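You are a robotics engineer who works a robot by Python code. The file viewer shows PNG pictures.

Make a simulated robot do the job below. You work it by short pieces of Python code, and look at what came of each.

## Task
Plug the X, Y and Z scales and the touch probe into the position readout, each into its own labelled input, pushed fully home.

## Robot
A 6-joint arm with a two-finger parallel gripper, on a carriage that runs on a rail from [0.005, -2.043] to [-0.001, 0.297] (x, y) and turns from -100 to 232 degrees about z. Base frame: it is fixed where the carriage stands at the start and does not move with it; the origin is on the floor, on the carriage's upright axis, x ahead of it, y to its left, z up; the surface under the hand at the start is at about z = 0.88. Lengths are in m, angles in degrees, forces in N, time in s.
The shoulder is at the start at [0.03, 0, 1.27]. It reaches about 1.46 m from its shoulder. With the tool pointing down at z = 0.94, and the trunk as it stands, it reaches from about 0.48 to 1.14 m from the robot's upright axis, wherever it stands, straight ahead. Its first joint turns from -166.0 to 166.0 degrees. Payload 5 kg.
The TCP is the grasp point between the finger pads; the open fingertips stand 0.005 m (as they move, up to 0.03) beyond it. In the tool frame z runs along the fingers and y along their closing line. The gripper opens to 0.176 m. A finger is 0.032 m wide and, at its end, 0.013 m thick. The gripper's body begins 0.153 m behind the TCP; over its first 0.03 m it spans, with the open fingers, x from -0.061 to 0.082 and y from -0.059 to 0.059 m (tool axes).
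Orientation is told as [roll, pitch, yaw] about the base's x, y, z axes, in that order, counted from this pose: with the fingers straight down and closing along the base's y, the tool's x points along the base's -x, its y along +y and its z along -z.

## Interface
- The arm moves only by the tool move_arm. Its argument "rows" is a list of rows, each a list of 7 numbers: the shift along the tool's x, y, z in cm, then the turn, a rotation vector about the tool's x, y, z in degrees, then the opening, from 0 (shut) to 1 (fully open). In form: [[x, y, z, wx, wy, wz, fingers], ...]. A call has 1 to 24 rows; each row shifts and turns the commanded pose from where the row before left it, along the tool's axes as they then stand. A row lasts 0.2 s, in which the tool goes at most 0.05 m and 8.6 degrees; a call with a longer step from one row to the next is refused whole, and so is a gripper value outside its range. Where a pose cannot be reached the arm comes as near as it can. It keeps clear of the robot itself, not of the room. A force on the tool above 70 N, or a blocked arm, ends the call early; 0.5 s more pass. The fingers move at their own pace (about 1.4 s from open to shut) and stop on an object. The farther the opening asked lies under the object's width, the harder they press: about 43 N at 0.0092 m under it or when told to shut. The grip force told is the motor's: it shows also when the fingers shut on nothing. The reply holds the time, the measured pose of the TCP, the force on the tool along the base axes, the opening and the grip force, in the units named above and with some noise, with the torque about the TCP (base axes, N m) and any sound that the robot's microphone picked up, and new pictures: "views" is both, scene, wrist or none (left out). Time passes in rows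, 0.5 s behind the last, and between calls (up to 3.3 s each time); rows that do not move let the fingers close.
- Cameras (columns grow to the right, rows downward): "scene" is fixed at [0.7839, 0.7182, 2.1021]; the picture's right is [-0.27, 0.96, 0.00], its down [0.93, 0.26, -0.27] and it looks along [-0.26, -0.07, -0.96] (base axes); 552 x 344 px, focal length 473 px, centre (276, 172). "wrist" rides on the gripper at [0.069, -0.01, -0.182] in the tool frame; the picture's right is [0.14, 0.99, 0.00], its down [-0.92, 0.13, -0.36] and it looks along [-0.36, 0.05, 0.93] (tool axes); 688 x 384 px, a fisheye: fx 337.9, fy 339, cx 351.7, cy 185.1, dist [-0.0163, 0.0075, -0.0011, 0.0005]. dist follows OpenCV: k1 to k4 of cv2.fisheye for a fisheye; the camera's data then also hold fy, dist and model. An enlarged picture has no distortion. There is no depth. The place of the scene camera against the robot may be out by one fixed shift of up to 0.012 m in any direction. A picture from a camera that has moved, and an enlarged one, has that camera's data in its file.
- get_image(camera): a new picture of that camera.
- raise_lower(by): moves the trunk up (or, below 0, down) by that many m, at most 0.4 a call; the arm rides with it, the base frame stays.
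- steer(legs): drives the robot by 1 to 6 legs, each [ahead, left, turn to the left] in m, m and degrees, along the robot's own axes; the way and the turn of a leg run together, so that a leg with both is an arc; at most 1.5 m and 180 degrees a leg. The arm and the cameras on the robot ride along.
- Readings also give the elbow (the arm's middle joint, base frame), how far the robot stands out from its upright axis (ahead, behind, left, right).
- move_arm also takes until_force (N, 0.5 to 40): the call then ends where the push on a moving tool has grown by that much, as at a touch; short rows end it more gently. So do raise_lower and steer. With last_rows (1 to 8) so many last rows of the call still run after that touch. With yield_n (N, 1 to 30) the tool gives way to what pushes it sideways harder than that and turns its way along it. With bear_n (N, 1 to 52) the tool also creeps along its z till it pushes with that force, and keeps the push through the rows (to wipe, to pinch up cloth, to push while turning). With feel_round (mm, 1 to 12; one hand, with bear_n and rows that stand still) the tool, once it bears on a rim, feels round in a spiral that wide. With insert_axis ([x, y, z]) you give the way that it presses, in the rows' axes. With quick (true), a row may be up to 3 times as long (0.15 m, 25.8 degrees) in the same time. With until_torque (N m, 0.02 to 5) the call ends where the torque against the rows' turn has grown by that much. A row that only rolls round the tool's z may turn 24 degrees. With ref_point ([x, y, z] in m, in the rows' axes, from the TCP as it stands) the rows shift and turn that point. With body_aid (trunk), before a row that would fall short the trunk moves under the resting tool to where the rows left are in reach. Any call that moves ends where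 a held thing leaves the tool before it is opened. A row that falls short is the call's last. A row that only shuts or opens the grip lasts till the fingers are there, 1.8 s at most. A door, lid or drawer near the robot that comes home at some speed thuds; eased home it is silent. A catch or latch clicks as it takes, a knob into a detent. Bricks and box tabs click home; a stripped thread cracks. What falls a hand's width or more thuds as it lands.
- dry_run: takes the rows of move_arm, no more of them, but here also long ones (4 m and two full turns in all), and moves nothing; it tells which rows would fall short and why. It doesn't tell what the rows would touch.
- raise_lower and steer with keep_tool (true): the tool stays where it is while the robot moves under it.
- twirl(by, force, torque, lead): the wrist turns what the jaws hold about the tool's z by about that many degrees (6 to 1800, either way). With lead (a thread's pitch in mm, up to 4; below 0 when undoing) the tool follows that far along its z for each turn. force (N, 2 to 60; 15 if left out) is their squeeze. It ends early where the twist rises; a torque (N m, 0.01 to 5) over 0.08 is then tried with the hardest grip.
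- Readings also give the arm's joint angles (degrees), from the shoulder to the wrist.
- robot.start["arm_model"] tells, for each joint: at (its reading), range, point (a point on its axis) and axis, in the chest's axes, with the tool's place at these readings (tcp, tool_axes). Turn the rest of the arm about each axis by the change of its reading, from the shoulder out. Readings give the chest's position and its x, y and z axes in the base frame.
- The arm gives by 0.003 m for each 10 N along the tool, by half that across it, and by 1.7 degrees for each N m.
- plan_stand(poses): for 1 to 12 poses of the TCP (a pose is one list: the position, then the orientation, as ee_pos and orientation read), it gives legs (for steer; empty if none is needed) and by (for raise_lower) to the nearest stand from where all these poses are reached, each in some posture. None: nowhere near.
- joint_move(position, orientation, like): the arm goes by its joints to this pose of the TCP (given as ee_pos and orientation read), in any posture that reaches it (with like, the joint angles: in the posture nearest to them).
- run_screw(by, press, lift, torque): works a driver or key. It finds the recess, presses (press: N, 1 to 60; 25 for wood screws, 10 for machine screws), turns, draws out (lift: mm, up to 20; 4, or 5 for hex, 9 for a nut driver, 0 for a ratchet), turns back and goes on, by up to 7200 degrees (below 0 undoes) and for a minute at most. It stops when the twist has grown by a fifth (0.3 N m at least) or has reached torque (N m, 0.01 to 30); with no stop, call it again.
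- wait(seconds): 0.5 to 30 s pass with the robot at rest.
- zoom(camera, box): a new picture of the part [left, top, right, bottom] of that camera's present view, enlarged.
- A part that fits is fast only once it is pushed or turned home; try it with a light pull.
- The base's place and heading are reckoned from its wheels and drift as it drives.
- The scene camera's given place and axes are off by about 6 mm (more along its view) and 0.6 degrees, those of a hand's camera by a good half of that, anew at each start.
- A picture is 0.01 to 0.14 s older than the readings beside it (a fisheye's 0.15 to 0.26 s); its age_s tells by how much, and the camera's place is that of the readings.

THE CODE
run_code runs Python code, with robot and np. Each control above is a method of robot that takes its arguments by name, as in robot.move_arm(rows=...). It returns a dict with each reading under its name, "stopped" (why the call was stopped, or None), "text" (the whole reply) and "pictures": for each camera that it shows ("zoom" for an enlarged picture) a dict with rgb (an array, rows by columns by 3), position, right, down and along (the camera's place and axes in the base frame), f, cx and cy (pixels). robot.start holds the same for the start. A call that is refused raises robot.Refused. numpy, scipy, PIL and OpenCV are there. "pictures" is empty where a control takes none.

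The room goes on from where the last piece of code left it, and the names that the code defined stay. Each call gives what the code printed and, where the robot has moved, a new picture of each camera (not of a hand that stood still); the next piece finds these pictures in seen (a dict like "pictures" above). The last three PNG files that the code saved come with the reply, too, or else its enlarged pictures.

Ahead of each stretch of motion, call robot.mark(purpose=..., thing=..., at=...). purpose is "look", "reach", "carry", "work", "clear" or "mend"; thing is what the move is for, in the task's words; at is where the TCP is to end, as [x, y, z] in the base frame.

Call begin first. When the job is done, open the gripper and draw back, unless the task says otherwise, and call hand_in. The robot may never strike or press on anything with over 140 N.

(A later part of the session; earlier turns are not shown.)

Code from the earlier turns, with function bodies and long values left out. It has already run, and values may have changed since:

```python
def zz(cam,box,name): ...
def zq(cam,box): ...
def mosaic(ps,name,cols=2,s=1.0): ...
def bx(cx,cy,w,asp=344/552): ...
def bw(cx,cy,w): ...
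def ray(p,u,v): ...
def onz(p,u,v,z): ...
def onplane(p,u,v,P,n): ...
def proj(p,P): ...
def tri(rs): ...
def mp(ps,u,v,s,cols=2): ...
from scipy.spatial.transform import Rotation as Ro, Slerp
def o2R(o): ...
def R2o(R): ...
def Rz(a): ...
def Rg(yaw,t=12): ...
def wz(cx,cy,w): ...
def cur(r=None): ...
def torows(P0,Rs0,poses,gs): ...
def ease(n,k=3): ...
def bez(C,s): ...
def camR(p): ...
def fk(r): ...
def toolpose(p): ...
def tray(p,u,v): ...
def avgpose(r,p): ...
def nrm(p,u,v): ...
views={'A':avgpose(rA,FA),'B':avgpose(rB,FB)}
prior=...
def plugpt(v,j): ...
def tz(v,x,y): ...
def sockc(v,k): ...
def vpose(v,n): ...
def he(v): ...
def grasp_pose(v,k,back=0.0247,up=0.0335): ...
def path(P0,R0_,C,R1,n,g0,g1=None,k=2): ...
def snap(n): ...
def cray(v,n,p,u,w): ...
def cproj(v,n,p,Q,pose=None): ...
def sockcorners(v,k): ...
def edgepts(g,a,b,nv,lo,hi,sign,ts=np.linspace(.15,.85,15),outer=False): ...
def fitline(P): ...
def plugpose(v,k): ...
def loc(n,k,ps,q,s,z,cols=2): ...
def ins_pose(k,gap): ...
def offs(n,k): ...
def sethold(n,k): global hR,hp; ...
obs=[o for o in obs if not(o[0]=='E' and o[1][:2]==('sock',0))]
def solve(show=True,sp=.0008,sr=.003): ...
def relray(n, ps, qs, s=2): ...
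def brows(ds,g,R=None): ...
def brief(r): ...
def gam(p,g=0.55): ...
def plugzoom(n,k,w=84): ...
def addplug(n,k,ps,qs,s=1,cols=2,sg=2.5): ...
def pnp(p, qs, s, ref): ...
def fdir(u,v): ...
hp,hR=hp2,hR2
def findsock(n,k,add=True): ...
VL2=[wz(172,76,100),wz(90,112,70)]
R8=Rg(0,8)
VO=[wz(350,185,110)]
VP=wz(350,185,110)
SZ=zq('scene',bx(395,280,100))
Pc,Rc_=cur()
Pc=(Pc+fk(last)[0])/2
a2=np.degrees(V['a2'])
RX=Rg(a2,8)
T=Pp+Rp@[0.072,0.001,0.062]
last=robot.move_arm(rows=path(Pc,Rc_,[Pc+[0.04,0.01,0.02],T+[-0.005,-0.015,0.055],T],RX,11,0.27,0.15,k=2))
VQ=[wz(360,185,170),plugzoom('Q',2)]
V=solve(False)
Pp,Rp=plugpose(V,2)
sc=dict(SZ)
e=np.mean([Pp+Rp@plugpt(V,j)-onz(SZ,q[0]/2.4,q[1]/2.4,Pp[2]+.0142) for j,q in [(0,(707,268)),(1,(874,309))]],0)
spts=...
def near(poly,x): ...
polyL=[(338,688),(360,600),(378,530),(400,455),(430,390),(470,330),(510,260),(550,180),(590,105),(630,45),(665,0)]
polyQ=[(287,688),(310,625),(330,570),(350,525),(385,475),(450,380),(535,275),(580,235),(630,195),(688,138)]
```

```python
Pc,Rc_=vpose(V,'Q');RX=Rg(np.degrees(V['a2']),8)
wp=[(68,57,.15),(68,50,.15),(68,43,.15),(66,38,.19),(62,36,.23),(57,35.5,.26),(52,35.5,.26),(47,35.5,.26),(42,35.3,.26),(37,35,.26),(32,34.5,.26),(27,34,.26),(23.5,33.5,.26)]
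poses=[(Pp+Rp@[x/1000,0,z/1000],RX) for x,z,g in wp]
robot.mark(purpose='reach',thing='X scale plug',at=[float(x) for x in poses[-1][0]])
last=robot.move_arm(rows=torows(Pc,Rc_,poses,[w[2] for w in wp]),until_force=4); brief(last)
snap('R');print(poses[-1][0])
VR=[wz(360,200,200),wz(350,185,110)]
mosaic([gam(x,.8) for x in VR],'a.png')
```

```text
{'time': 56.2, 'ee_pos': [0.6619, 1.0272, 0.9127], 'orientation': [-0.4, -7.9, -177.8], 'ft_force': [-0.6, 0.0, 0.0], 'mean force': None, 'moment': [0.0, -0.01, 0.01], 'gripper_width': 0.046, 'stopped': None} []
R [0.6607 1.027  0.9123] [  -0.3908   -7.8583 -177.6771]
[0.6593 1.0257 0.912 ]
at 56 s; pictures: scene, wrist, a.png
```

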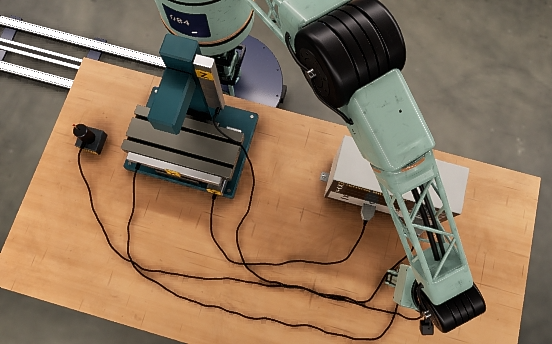

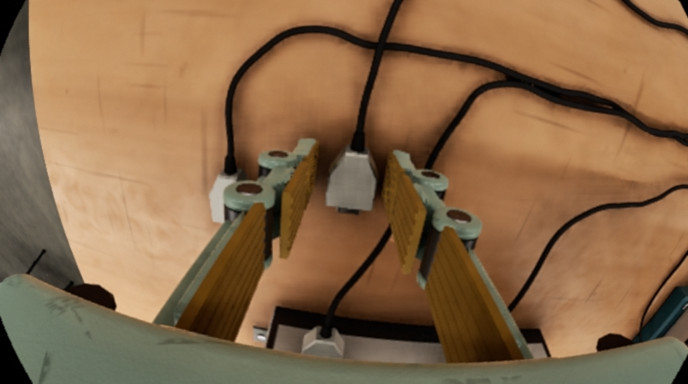

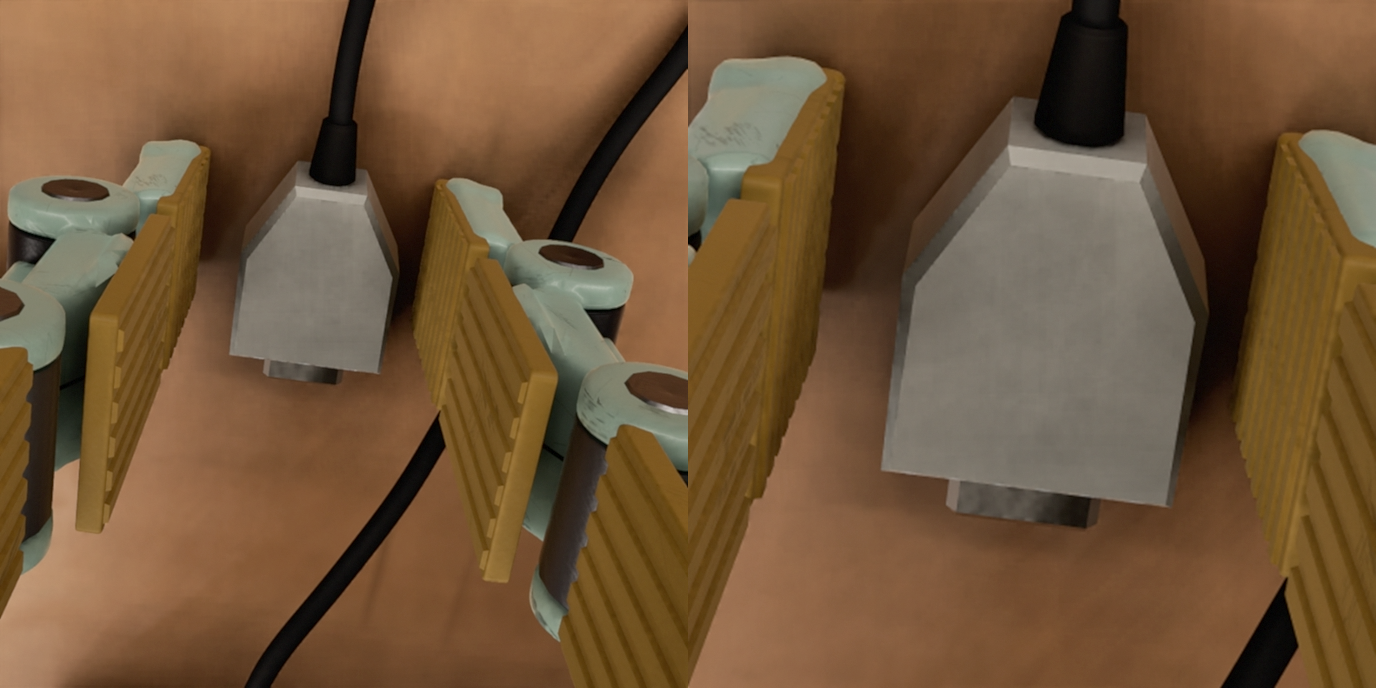

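```python
last=robot.move_arm(rows=brows([[-1.5,-0.9,-0.2]],0.24,RX)+[[0,0,0,0,0,0,0.1]]*2); brief(last);print(last['grasp_force'])
snap('S')
VS=[wz(350,185,110)];mosaic([gam(VS[0],.8)],'a.png',cols=1,s=2)
```

```text
{'time': 57.2, 'ee_pos': [0.6613, 1.0277, 0.9128], 'orientation': [-0.4, -7.9, -177.7], 'ft_force': [-0.2, 0.8, 0.2], 'mean force': [0.73, -0.04, -0.04], 'moment': [-0.02, 0.04, 0.01], 'gripper_width': 0.032, 'stopped': None} []
42.1
S [0.6601 1.0264 0.9121] [  -0.4023   -7.8695 -177.6577]
at 57 s; pictures: scene, wrist, a.png
```

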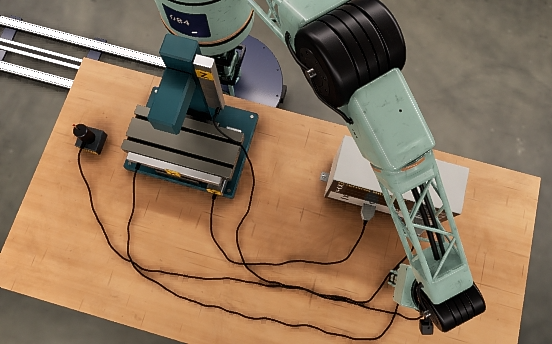

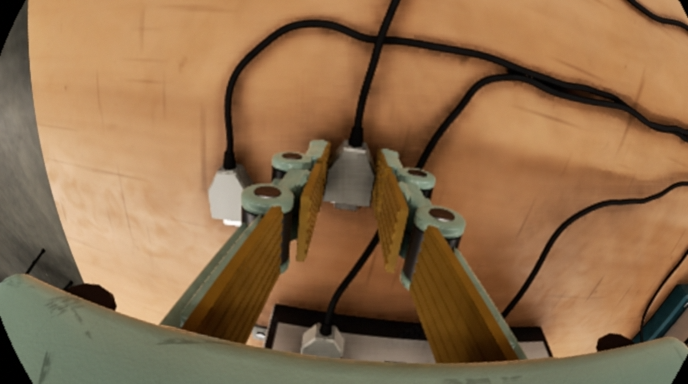

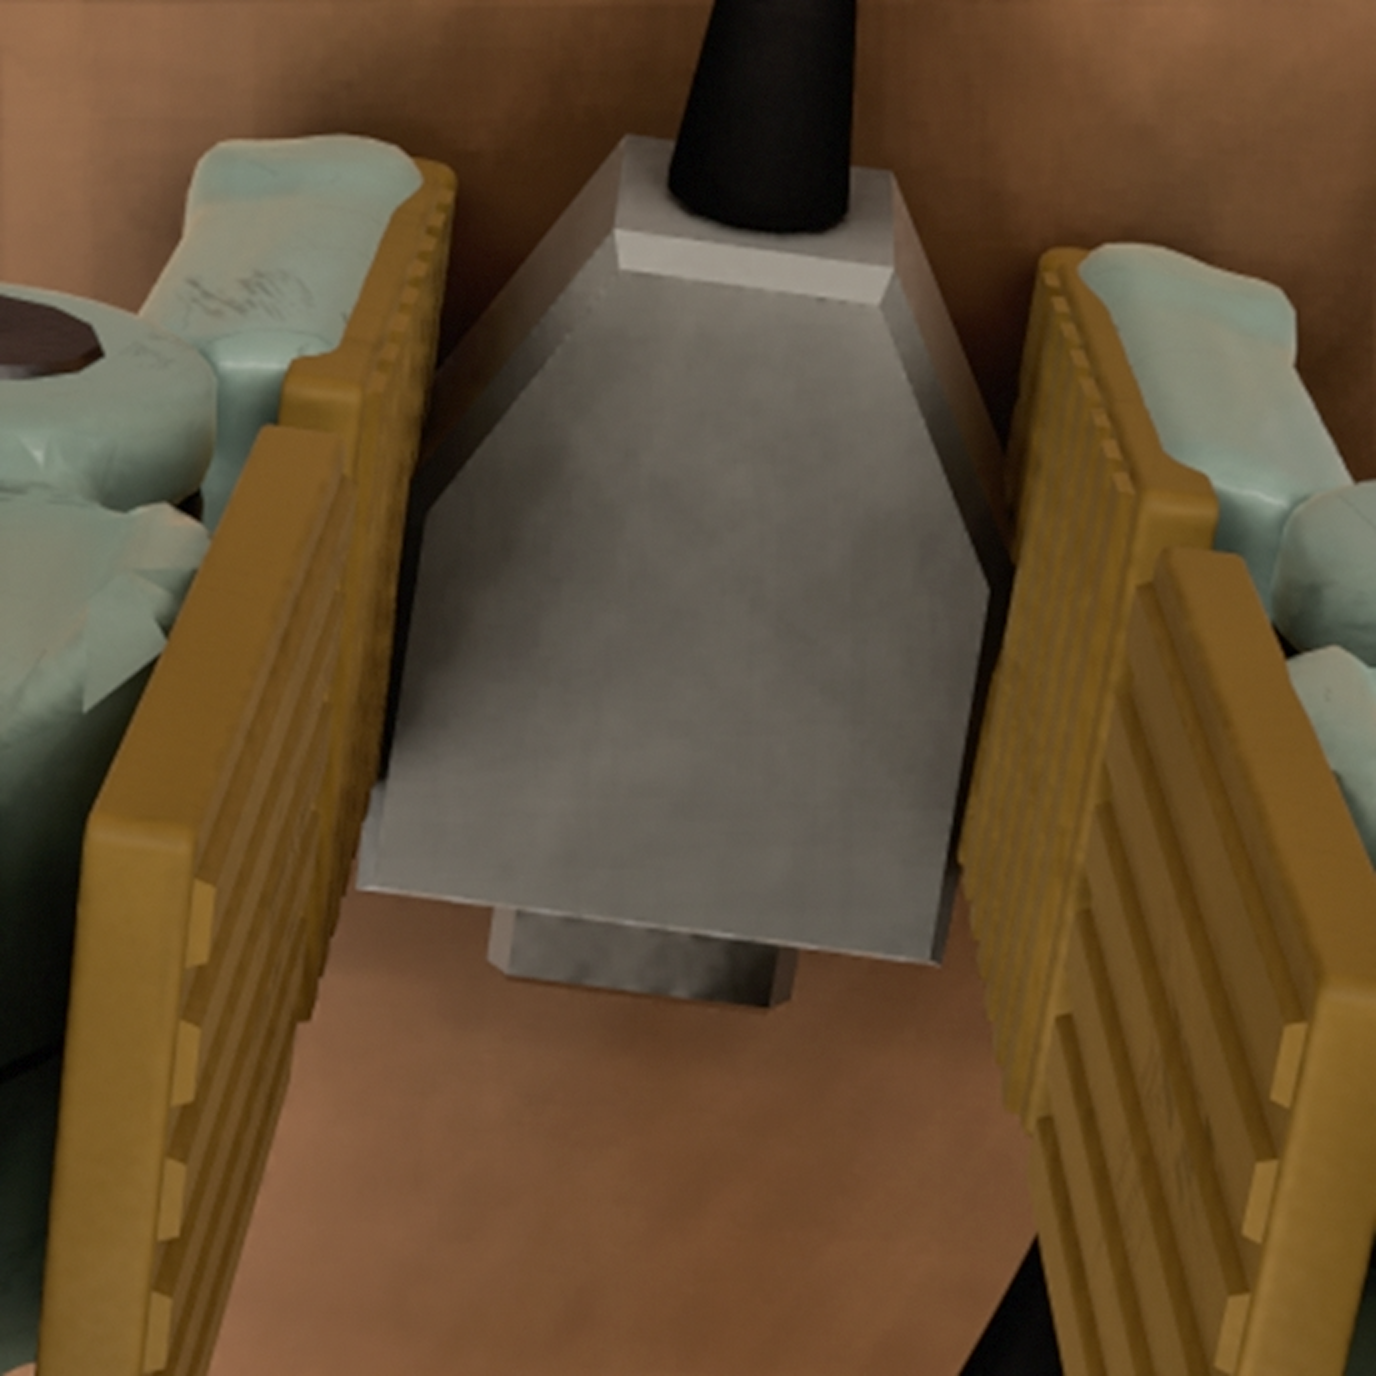

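```python
from scipy.interpolate import PchipInterpolator
def wpath(W,R0_,R1,n,g,k=1):
    W=np.array(W,float);d=np.r_[0,np.cumsum(np.linalg.norm(np.diff(W,axis=0),axis=1))];f=PchipInterpolator(d/d[-1],W)
    sl=Slerp([0,1],Ro.from_matrix([R0_,R1]));ss=np.clip(ease(n,k),0,1)
    return torows(W[0],R0_,[(f(s),sl(s).as_matrix()) for s in ss],[g]*n)
prior.update(x8=(V['x2'],.001),y8=(V['y2'],.003),a8=(V['a2'],.03))
addplug('S',8,VS,{0:(943,966),1:(357,889),3:(614,228),4:(894,267),9:(624,133),10:(891,171)},2,1,2)
views.pop('R',None)
V=solve(False);sethold('S',8);print(hp,Ro.from_matrix(R8@hR).as_rotvec(degrees=True))
Pt,Rt=vpose(V,'S')
T,RT=ins_pose(0,0.015);T=T+[0,0,0.0013];print(T)
W=[Pt,Pt+[0.008,0.001,0.025],Pt+[0.012,-0.012,0.055],[0.665,0.95,0.975],[0.645,0.875,0.973],[0.61,0.838,0.965],T+[0.025,0,0],T]
robot.mark(purpose='carry',thing='X scale plug',at=[float(x) for x in T])
last=robot.move_arm(rows=wpath(W,Rt,RT,24,0.1),until_force=4.5); brief(last)
snap('T')
VT=[wz(350,185,110)];mosaic([gam(VT[0],.7)],'a.png',cols=1,s=2)
```

```text
rms 0.49 max 2.41
[-0.0212 -0.0002  0.0281] [-0.3812  0.1586 -0.0425]
[0.5472 0.8328 0.9591]
{'time': 70.4, 'ee_pos': [0.5437, 0.8306, 0.9578], 'orientation': [-0.4, -7.6, -179.7], 'ft_force': [-0.8, 0.0, -0.8], 'mean force': None, 'moment': [-0.01, -0.08, 0.03], 'gripper_width': 0.032, 'stopped': None} []
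T [0.543  0.8304 0.9578] [  -0.3758   -7.6456 -179.7021]
at 70 s; pictures: scene, wrist, a.png
```

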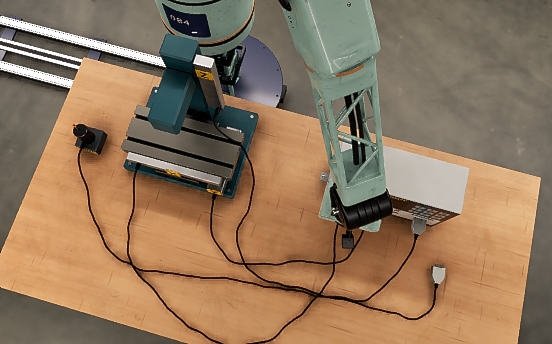

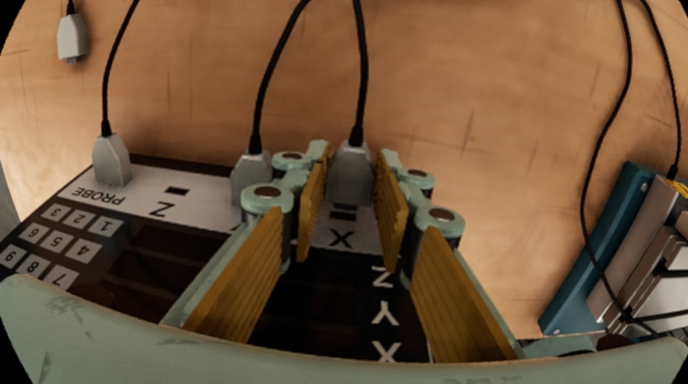

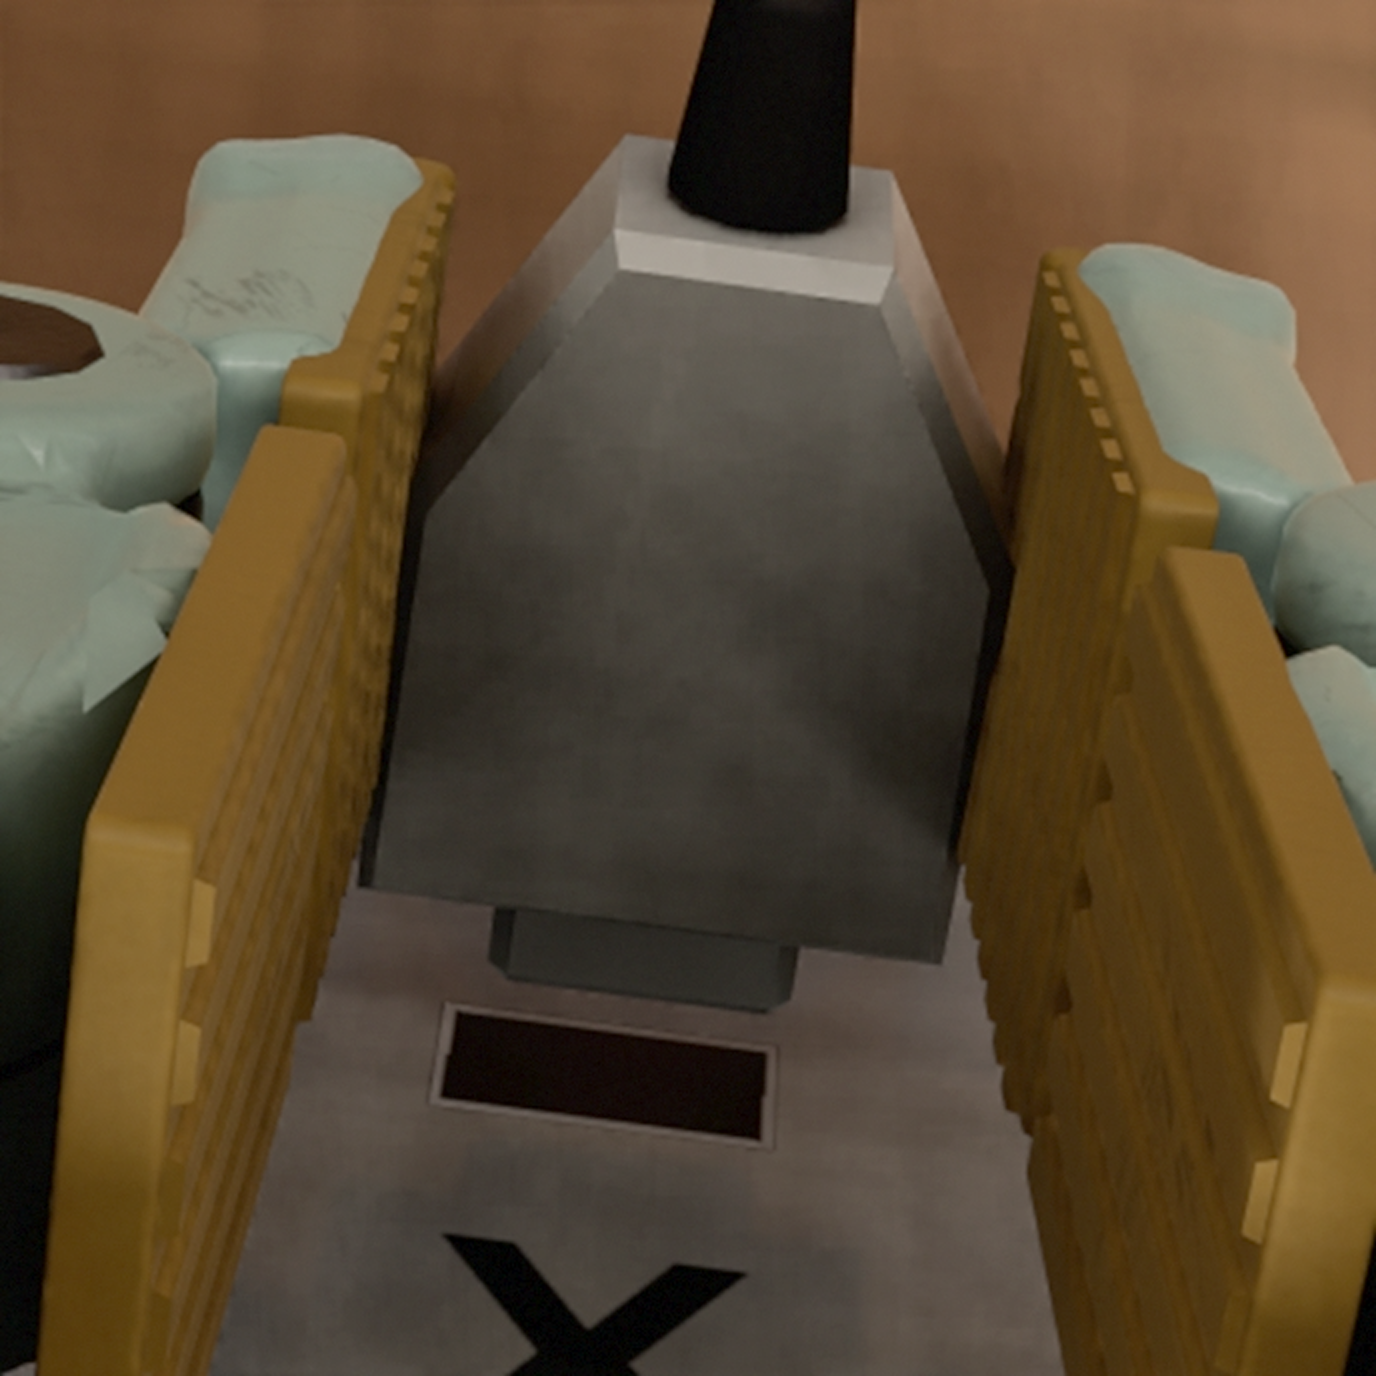

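```python
for j,q in enumerate([(443,1000),(777,1045),(774,1150),(428,1104)]): obs.append(('T',('sock',0,j),nrm(*mp(VT,*q,2,1)),1.2))
im=findsock('T',2);mosaic([im],'a.png',cols=1)
V=solve(False);sethold('D',4);offs('E',3);sethold('M',7);offs('N',1);sethold('S',8);offs('T',0)
gaps=[.011,.0115,.012,.0125,.013,.0135]
relray('T',VT,[(774,1150),(428,1104)])
```

```text
rms 0.49 max 2.40
hood front rel. socket (mm) [18.8892  0.6702  1.5317] rot [0.3317 0.1581 0.3148]
hood front rel. socket (mm) [12.8595  2.3062  0.3495] rot [-0.0945  0.3222 -0.2819]
hood front rel. socket (mm) [14.342  -0.9973  0.1506] rot [ 0.0085 -0.2104  0.1843]
gap 11.0  plug y off -1.18  z off -4.72  width 19.13 dz 0.12751346068046177
gap 11.5  plug y off -1.16  z off -3.99  width 19.20 dz 0.1280046983170302
gap 12.0  plug y off -1.13  z off -3.27  width 19.28 dz 0.1284959359535709
gap 12.5  plug y off -1.11  z off -2.54  width 19.35 dz 0.12898717359011158
gap 13.0  plug y off -1.09  z off -1.82  width 19.43 dz 0.12947841122665227
gap 13.5  plug y off -1.06  z off -1.09  width 19.50 dz 0.1299696488632207
at 70 s; pictures: a.png
```

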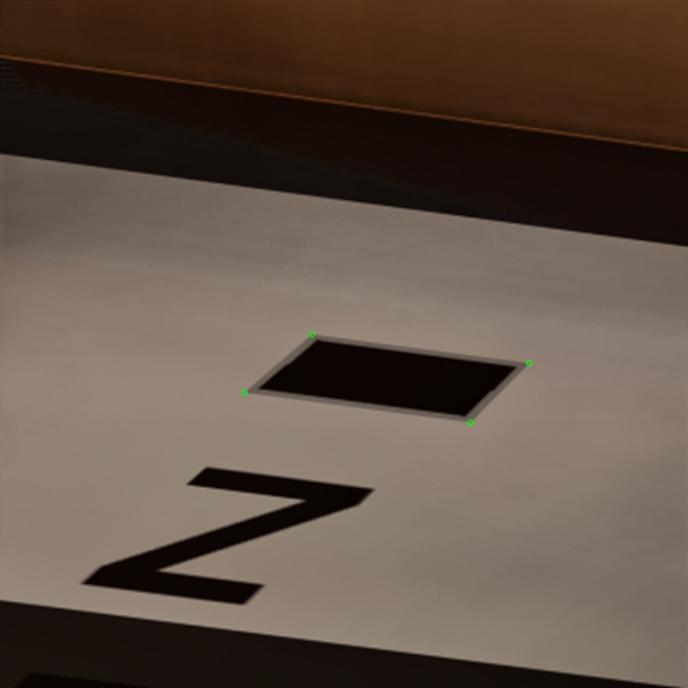

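```python
robot.mark(purpose='work',thing='X scale plug',at=[0.531,0.8315,0.959])
last=robot.move_arm(rows=brows([[-1.3,0.52,0.7]]*2+[[-1.4,0,0]]*4+[[-1,0,0]],0.1,R8),until_force=5); brief(last)
u1=wz(350,185,110);u2=u1
if not last['stopped'] and abs(last['ft_force'][0])<3:
    last=robot.move_arm(rows=brows([[-1.4,0,0]]*7+[[0,0,0]]*2,0.1,R8),until_force=16); brief(last)
    u2=wz(350,185,110)
mosaic([gam(u1,.6),gam(u2,.6)],'a.png')
```

```text
{'time': 72.5, 'ee_pos': [0.5384, 0.8339, 0.9589], 'orientation': [-0.5, -7.5, -179.7], 'ft_force': [0.9, 0.1, -2.7], 'mean force': None, 'moment': [-0.05, -0.15, 0.05], 'gripper_width': 0.032, 'stopped': "stopped in row 7: the force on the tool changed by as much as was asked; the commanded pose now lies on the row's line, as far along as the tool got"} []
at 73 s; pictures: scene, wrist, a.png
```

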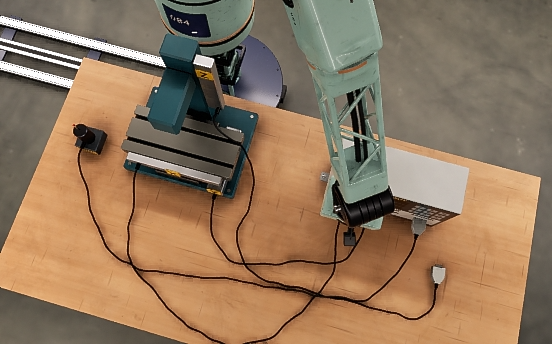

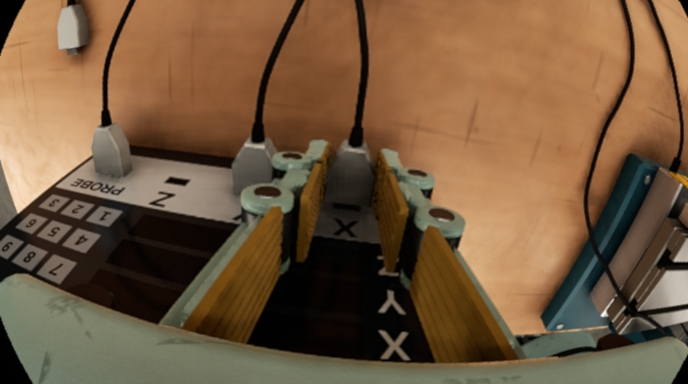

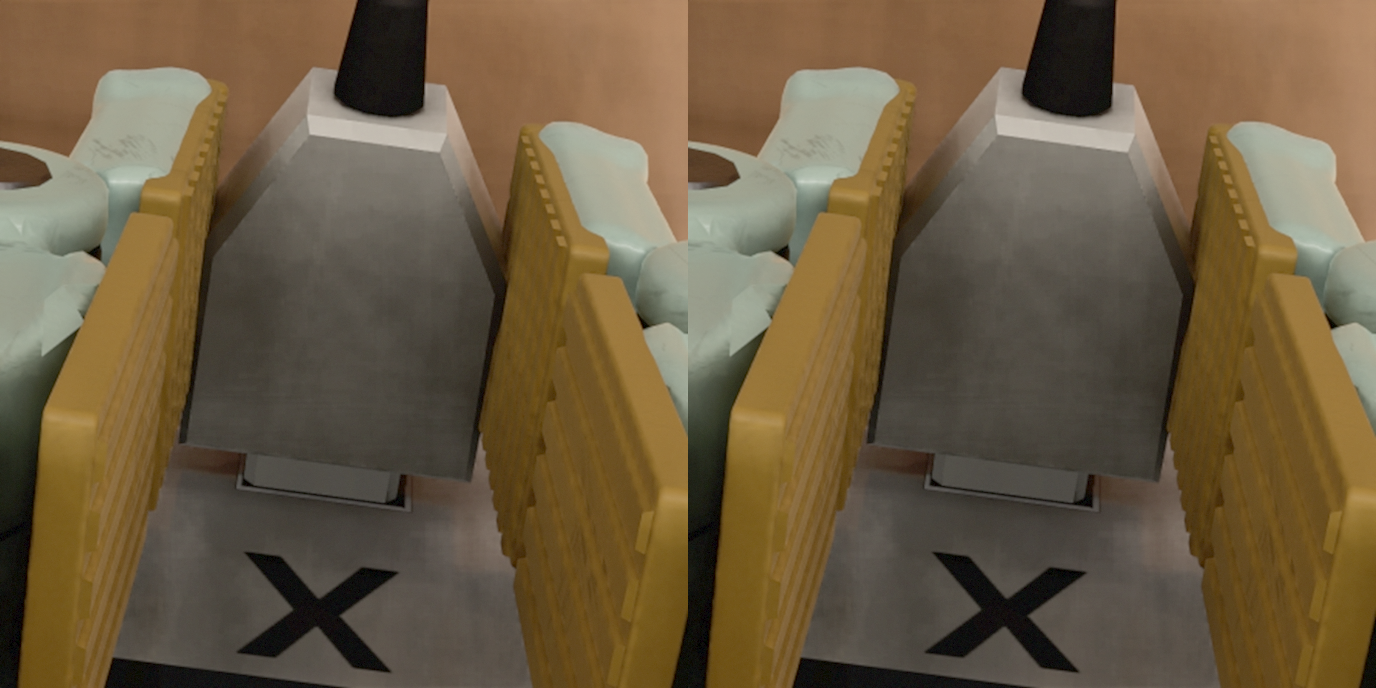

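```python
gaps=[.0065,.007,.0075];relray('T',[u1],[(411,513),(235,490)],1)
last=robot.move_arm(rows=brows([[-0.4,-0.3,-1.2]]+[[-1.25,0,0]]*9+[[0,0,0]]*2,0.1,R8),until_force=18); brief(last)
u2=wz(350,185,110);u3=u2
if 'snap' in last['text']:
    F=(last.get('mean force') or last['ft_force'])
    d=(F[0]+3.5)/2.3
    last=robot.move_arm(rows=brows([[d/5,0,F[2]*0.2/5]]*5+[[0,0,0]]*2,0.1,R8)); brief(last)
    u3=wz(350,185,110)
mosaic([gam(u2,.6),gam(u3,.6)],'a.png')
```

```text
gap 6.5  plug y off 0.48  z off 1.29  width 19.74 dz 0.014314344241594945
gap 7.0  plug y off 0.51  z off 2.06  width 19.82 dz 0.014371470019425292
gap 7.5  plug y off 0.54  z off 2.84  width 19.90 dz 0.014428595797227883
{'time': 75.1, 'ee_pos': [0.5333, 0.8335, 0.9599], 'orientation': [-0.4, -7.1, -179.8], 'ft_force': [16.9, -3.5, 0.5], 'mean force': [16.6, -3.21, 0.28], 'moment': [-0.06, -0.31, 0.09], 'gripper_width': 0.032, 'stopped': None} ['heard: snap']
{'time': 76.6, 'ee_pos': [0.5326, 0.8333, 0.959], 'orientation': [-0.3, -8.2, -179.6], 'ft_force': [-8.8, -1.4, 0.8], 'mean force': [-8.67, -1.32, 0.7], 'moment': [0.02, 0.23, 0.01], 'gripper_width': 0.032, 'stopped': None} []
at 77 s; pictures: scene, wrist, a.png
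```

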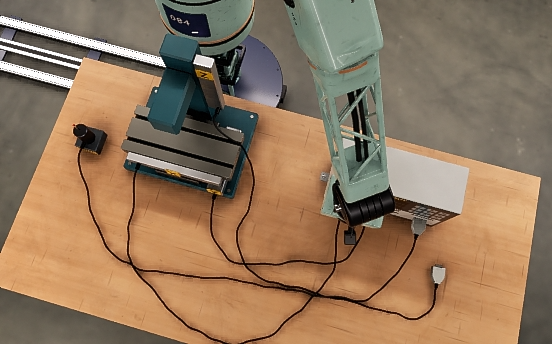

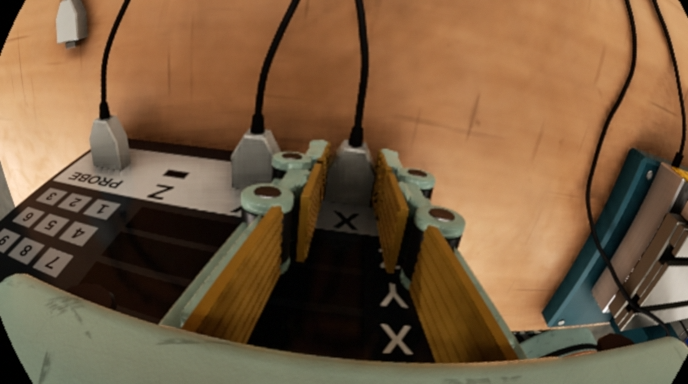

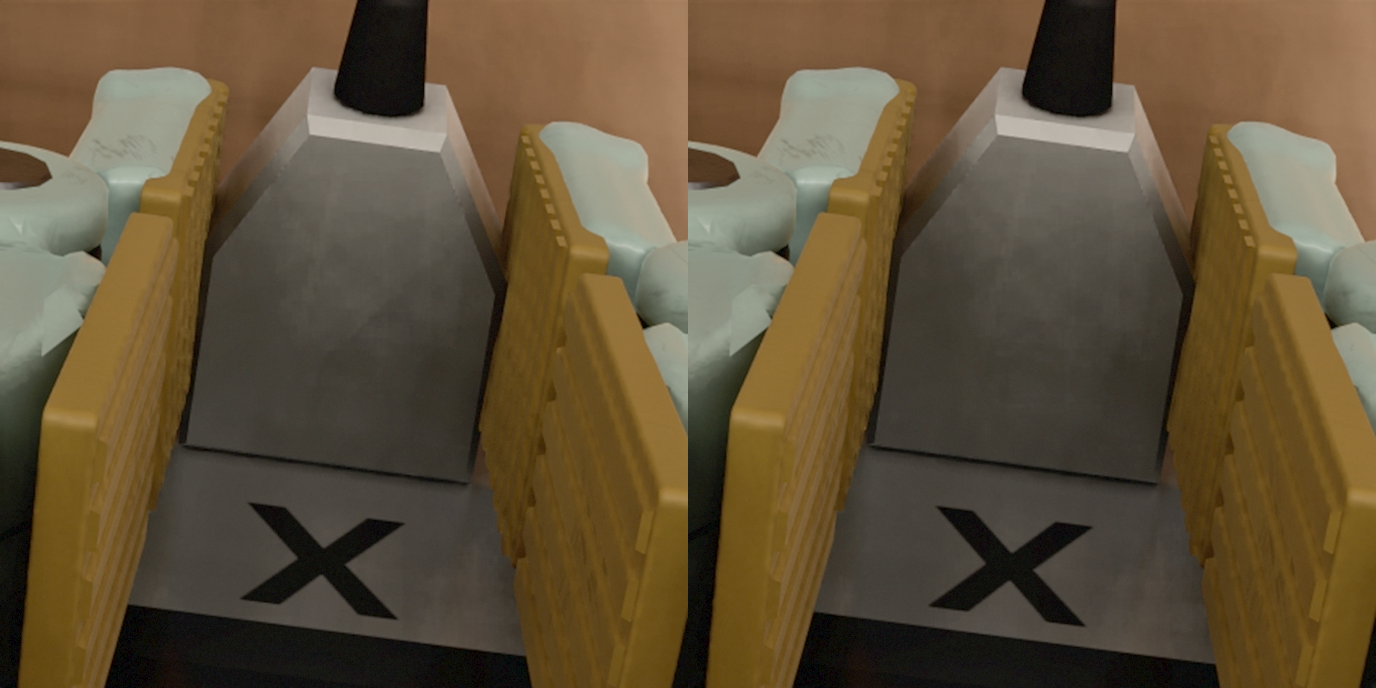

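```python
robot.mark(purpose='clear',thing='X scale plug',at=[0.542,0.833,0.994])
last=robot.move_arm(rows=brows([[-1.8,-0.2,0.1]]*2,0.1,R8)+[[0,0,0,0,0,0,0.26]]+brows([[1.5,0,6],[3,0,12],[4.5,0,16]],0.26,R8)); brief(last)
Pc,Rc_=cur();Pc=(Pc+fk(last)[0])/2
Pp,Rp=plugpose(V,3);RZ=Rg(np.degrees(V['a3']),8)
T=Pp+Rp@[0.027,0,0.063]
robot.mark(purpose='reach',thing='Z scale plug',at=[float(x) for x in T])
last=robot.move_arm(rows=path(Pc,Rc_,[Pc+[0.03,0.03,0.015],T+[-0.005,-0.02,0.07],T],RZ,12,0.26,0.28,k=2)); brief(last)
snap('U');print(T)
VU=[plugzoom('U',3),wz(560,285,140)]
mosaic([gam(x,.8) for x in VU],'a.png')
```

```text
{'time': 78.5, 'ee_pos': [0.5419, 0.8336, 0.9938], 'orientation': [-0.4, -7.9, 180.0], 'ft_force': [0.8, 0.8, -0.4], 'mean force': None, 'moment': [-0.03, 0.04, 0.0], 'gripper_width': 0.0459, 'stopped': None} []
{'time': 81.4, 'ee_pos': [0.6314, 1.1081, 0.943], 'orientation': [0.2, -7.8, -175.9], 'ft_force': [-0.1, -0.8, 0.3], 'mean force': None, 'moment': [0.06, -0.02, 0.02], 'gripper_width': 0.0488, 'stopped': None} []
U [0.6311 1.1082 0.9424] [   0.232    -7.9104 -175.9197]
[0.6315 1.1091 0.941 ]
at 81 s; pictures: scene, wrist, a.png
```

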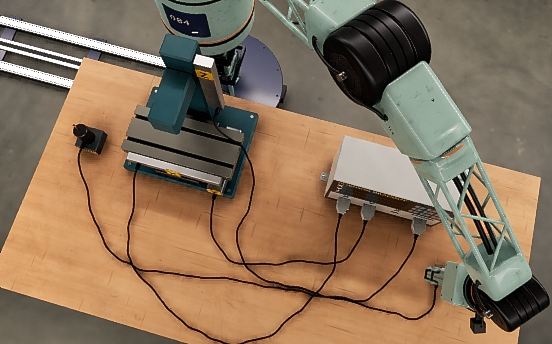

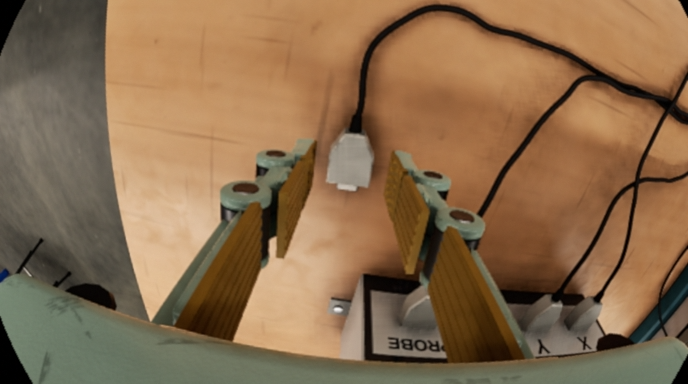

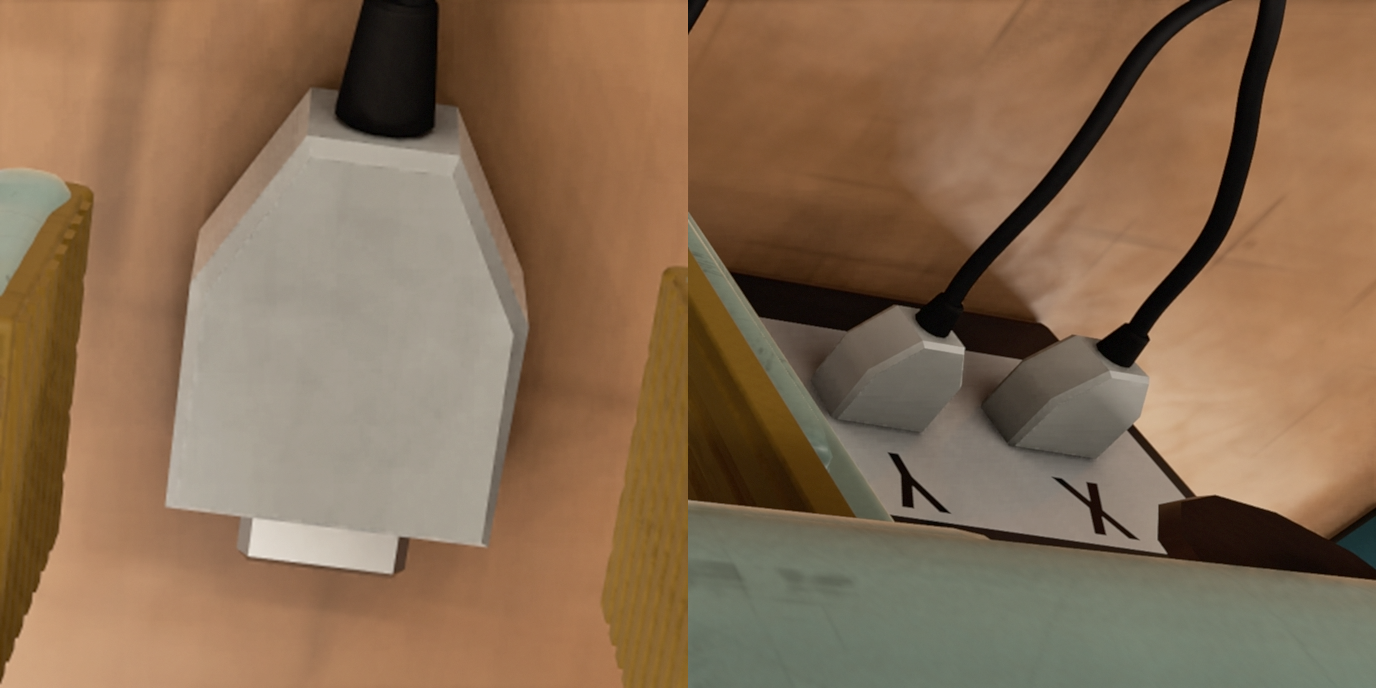

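```python
addplug('U',3,VU,{0:(486,547),1:(166,507),2:(192,279),3:(307,136),4:(460,155),5:(529,322),8:(198,232),9:(311,88),10:(457,106),11:(523,272)})
V=solve(False)
Pp,Rp=plugpose(V,3);RZ=Rg(np.degrees(V['a3']),8);Pg=Pp+Rp@[0.0235,0,0.0338]
Pc,Rc_=vpose(V,'U');print(Pc,Pg,Pg-Pc)
robot.mark(purpose='reach',thing='Z scale plug',at=[float(x) for x in Pg])
last=robot.move_arm(rows=path(Pc,Rc_,[Pg-0.012*RZ[:,2],Pg],RZ,6,0.28,k=1),until_force=5); brief(last)
if not last['stopped']:
    last=robot.move_arm(rows=[[0,0,0,0,0,0,0.1]]*2); brief(last)
snap('W')
VW=[wz(350,185,110)];mosaic([gam(VW[0],.8)],'a.png',cols=1,s=2)
```

```text
rms 0.50 max 2.33
[0.6312 1.1087 0.9422] [0.6279 1.1086 0.9119] [-0.0033 -0.0001 -0.0303]
{'time': 83.0, 'ee_pos': [0.6283, 1.1085, 0.9111], 'orientation': [0.0, -7.7, -175.9], 'ft_force': [1.4, 1.5, 5.1], 'mean force': None, 'moment': [0.05, -0.19, 0.01], 'gripper_width': 0.0485, 'stopped': None} []
{'time': 84.4, 'ee_pos': [0.628, 1.107, 0.9119], 'orientation': [-0.3, -8.0, -175.9], 'ft_force': [0.5, -1.8, 5.2], 'mean force': [0.2, -0.69, 4.72], 'moment': [0.01, 0.09, -0.02], 'gripper_width': 0.0318, 'stopped': None} []
W [0.6271 1.1067 0.9115] [  -0.1803   -8.049  -175.8511]
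at 84 s; pictures: scene, wrist, a.png
```

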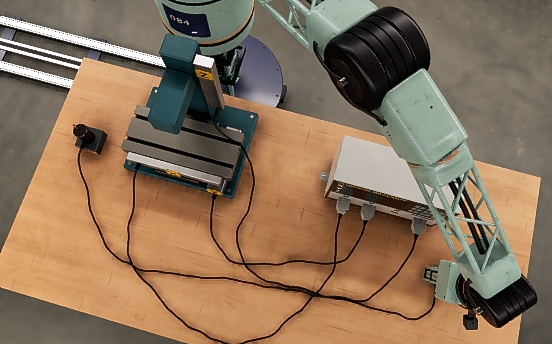

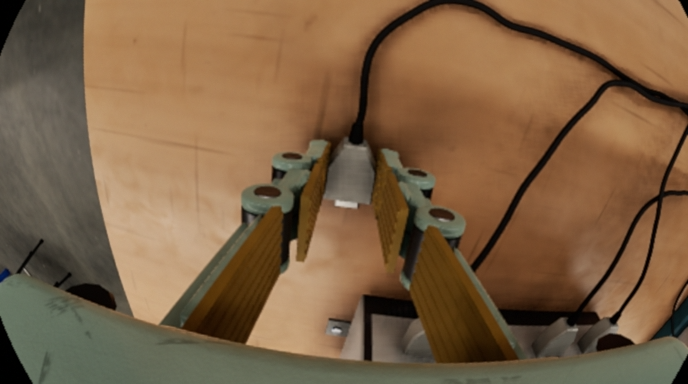

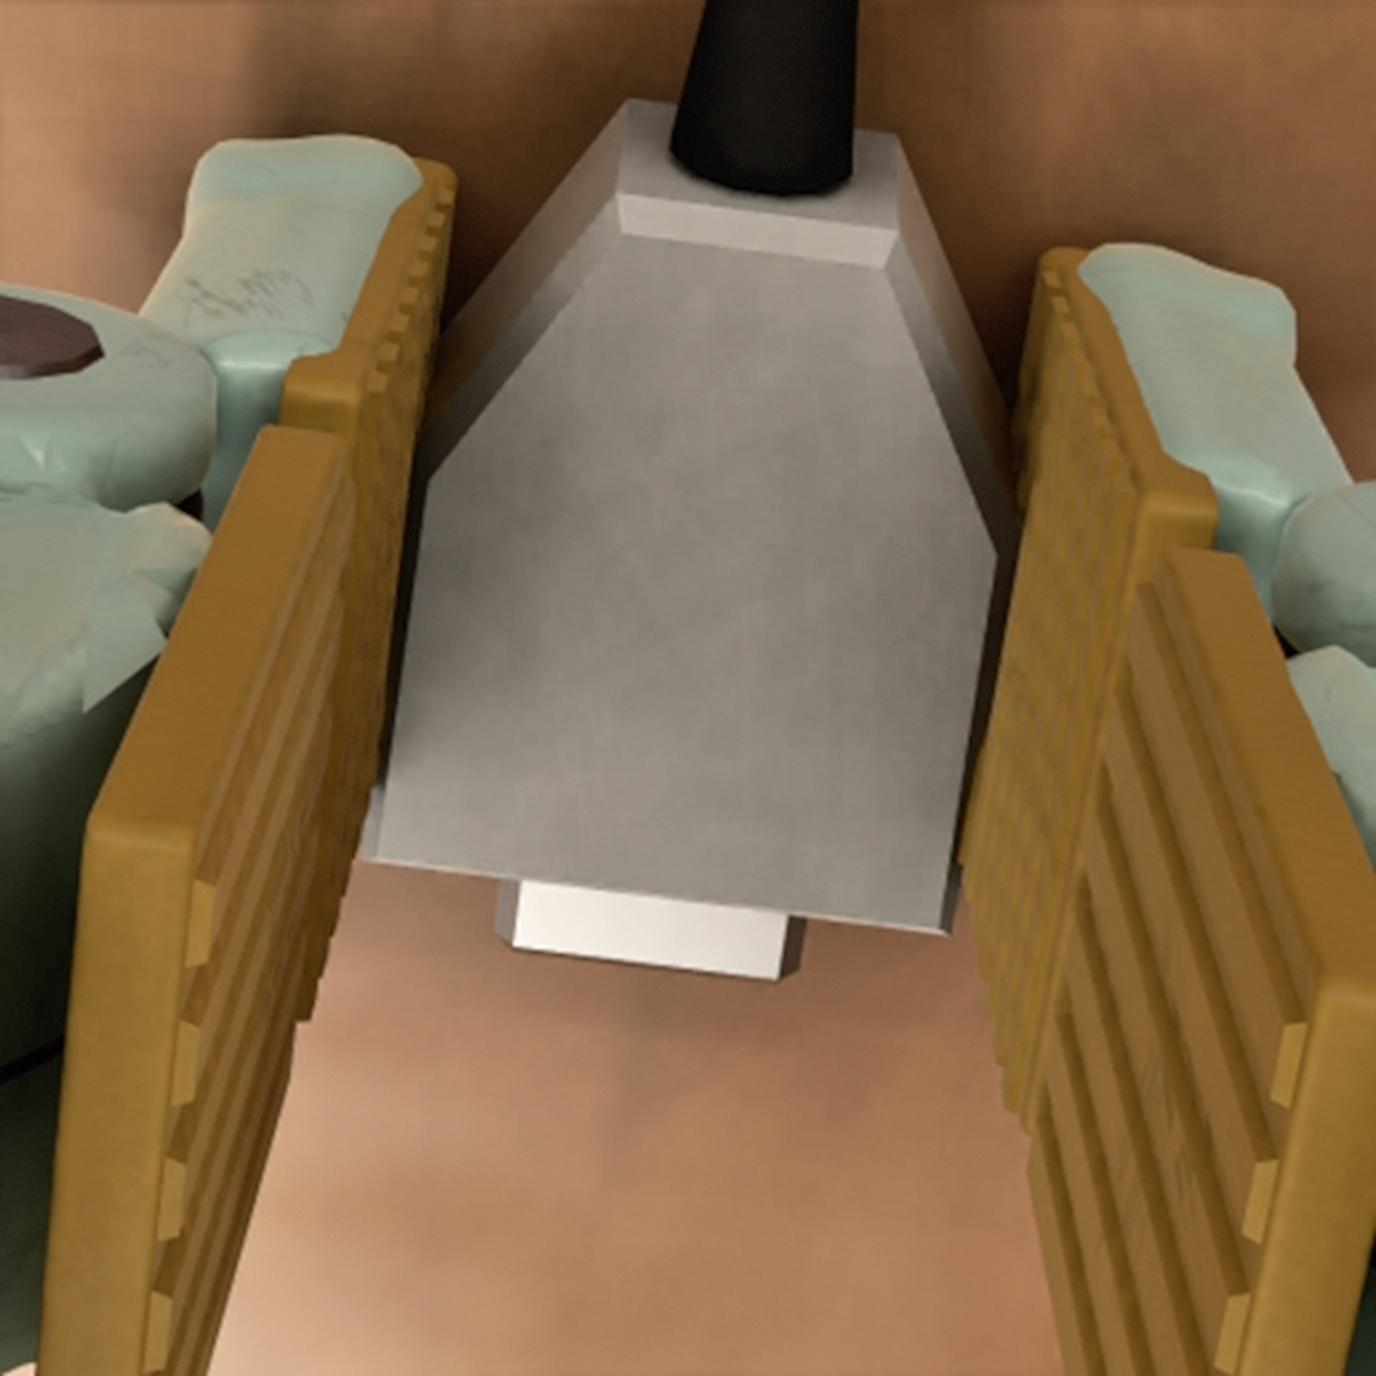

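```python
prior.update(x9=(V['x3'],.001),y9=(V['y3'],.003),a9=(V['a3'],.03))
addplug('W',9,VW,{0:(949,935),1:(359,859),3:(617,191),4:(899,230),9:(626,98),10:(895,133)},2,1,2)
V=solve(False);sethold('W',9);print(hp,Ro.from_matrix(R8@hR).as_rotvec(degrees=True))
Pt,Rt=vpose(V,'W')
T,RT=ins_pose(2,0.015);T=T+[0,0,0.001];print(T)
Pt=Pt-[0,0,0.001]
W=[Pt,[0.628,1.10,0.95],[0.625,1.065,0.982],[0.618,1.01,0.985],[0.605,0.968,0.976],T+[0.028,0,0.001],T]
robot.mark(purpose='carry',thing='Z scale plug',at=[float(x) for x in T])
last=robot.move_arm(rows=wpath(W,Rt,RT,24,0.1),until_force=6); brief(last)
snap('X')
VX=[wz(350,185,110)];mosaic([gam(VX[0],.7)],'a.png',cols=1,s=2)
```

```text
rms 0.49 max 2.34
[-0.0189 -0.0003  0.0281] [-0.1628 -0.0296  0.0146]
[0.5448 0.9609 0.9583]
{'time': 95.1, 'ee_pos': [0.5457, 0.9615, 0.9593], 'orientation': [0.0, -8.2, 179.8], 'ft_force': [-1.1, 0.6, -0.9], 'mean force': None, 'moment': [0.01, -0.05, -0.01], 'gripper_width': 0.0318, 'stopped': None} []
X [0.5458 0.9625 0.9591] [  0.0186  -8.2348 179.8261]
at 95 s; pictures: scene, wrist, a.png
```

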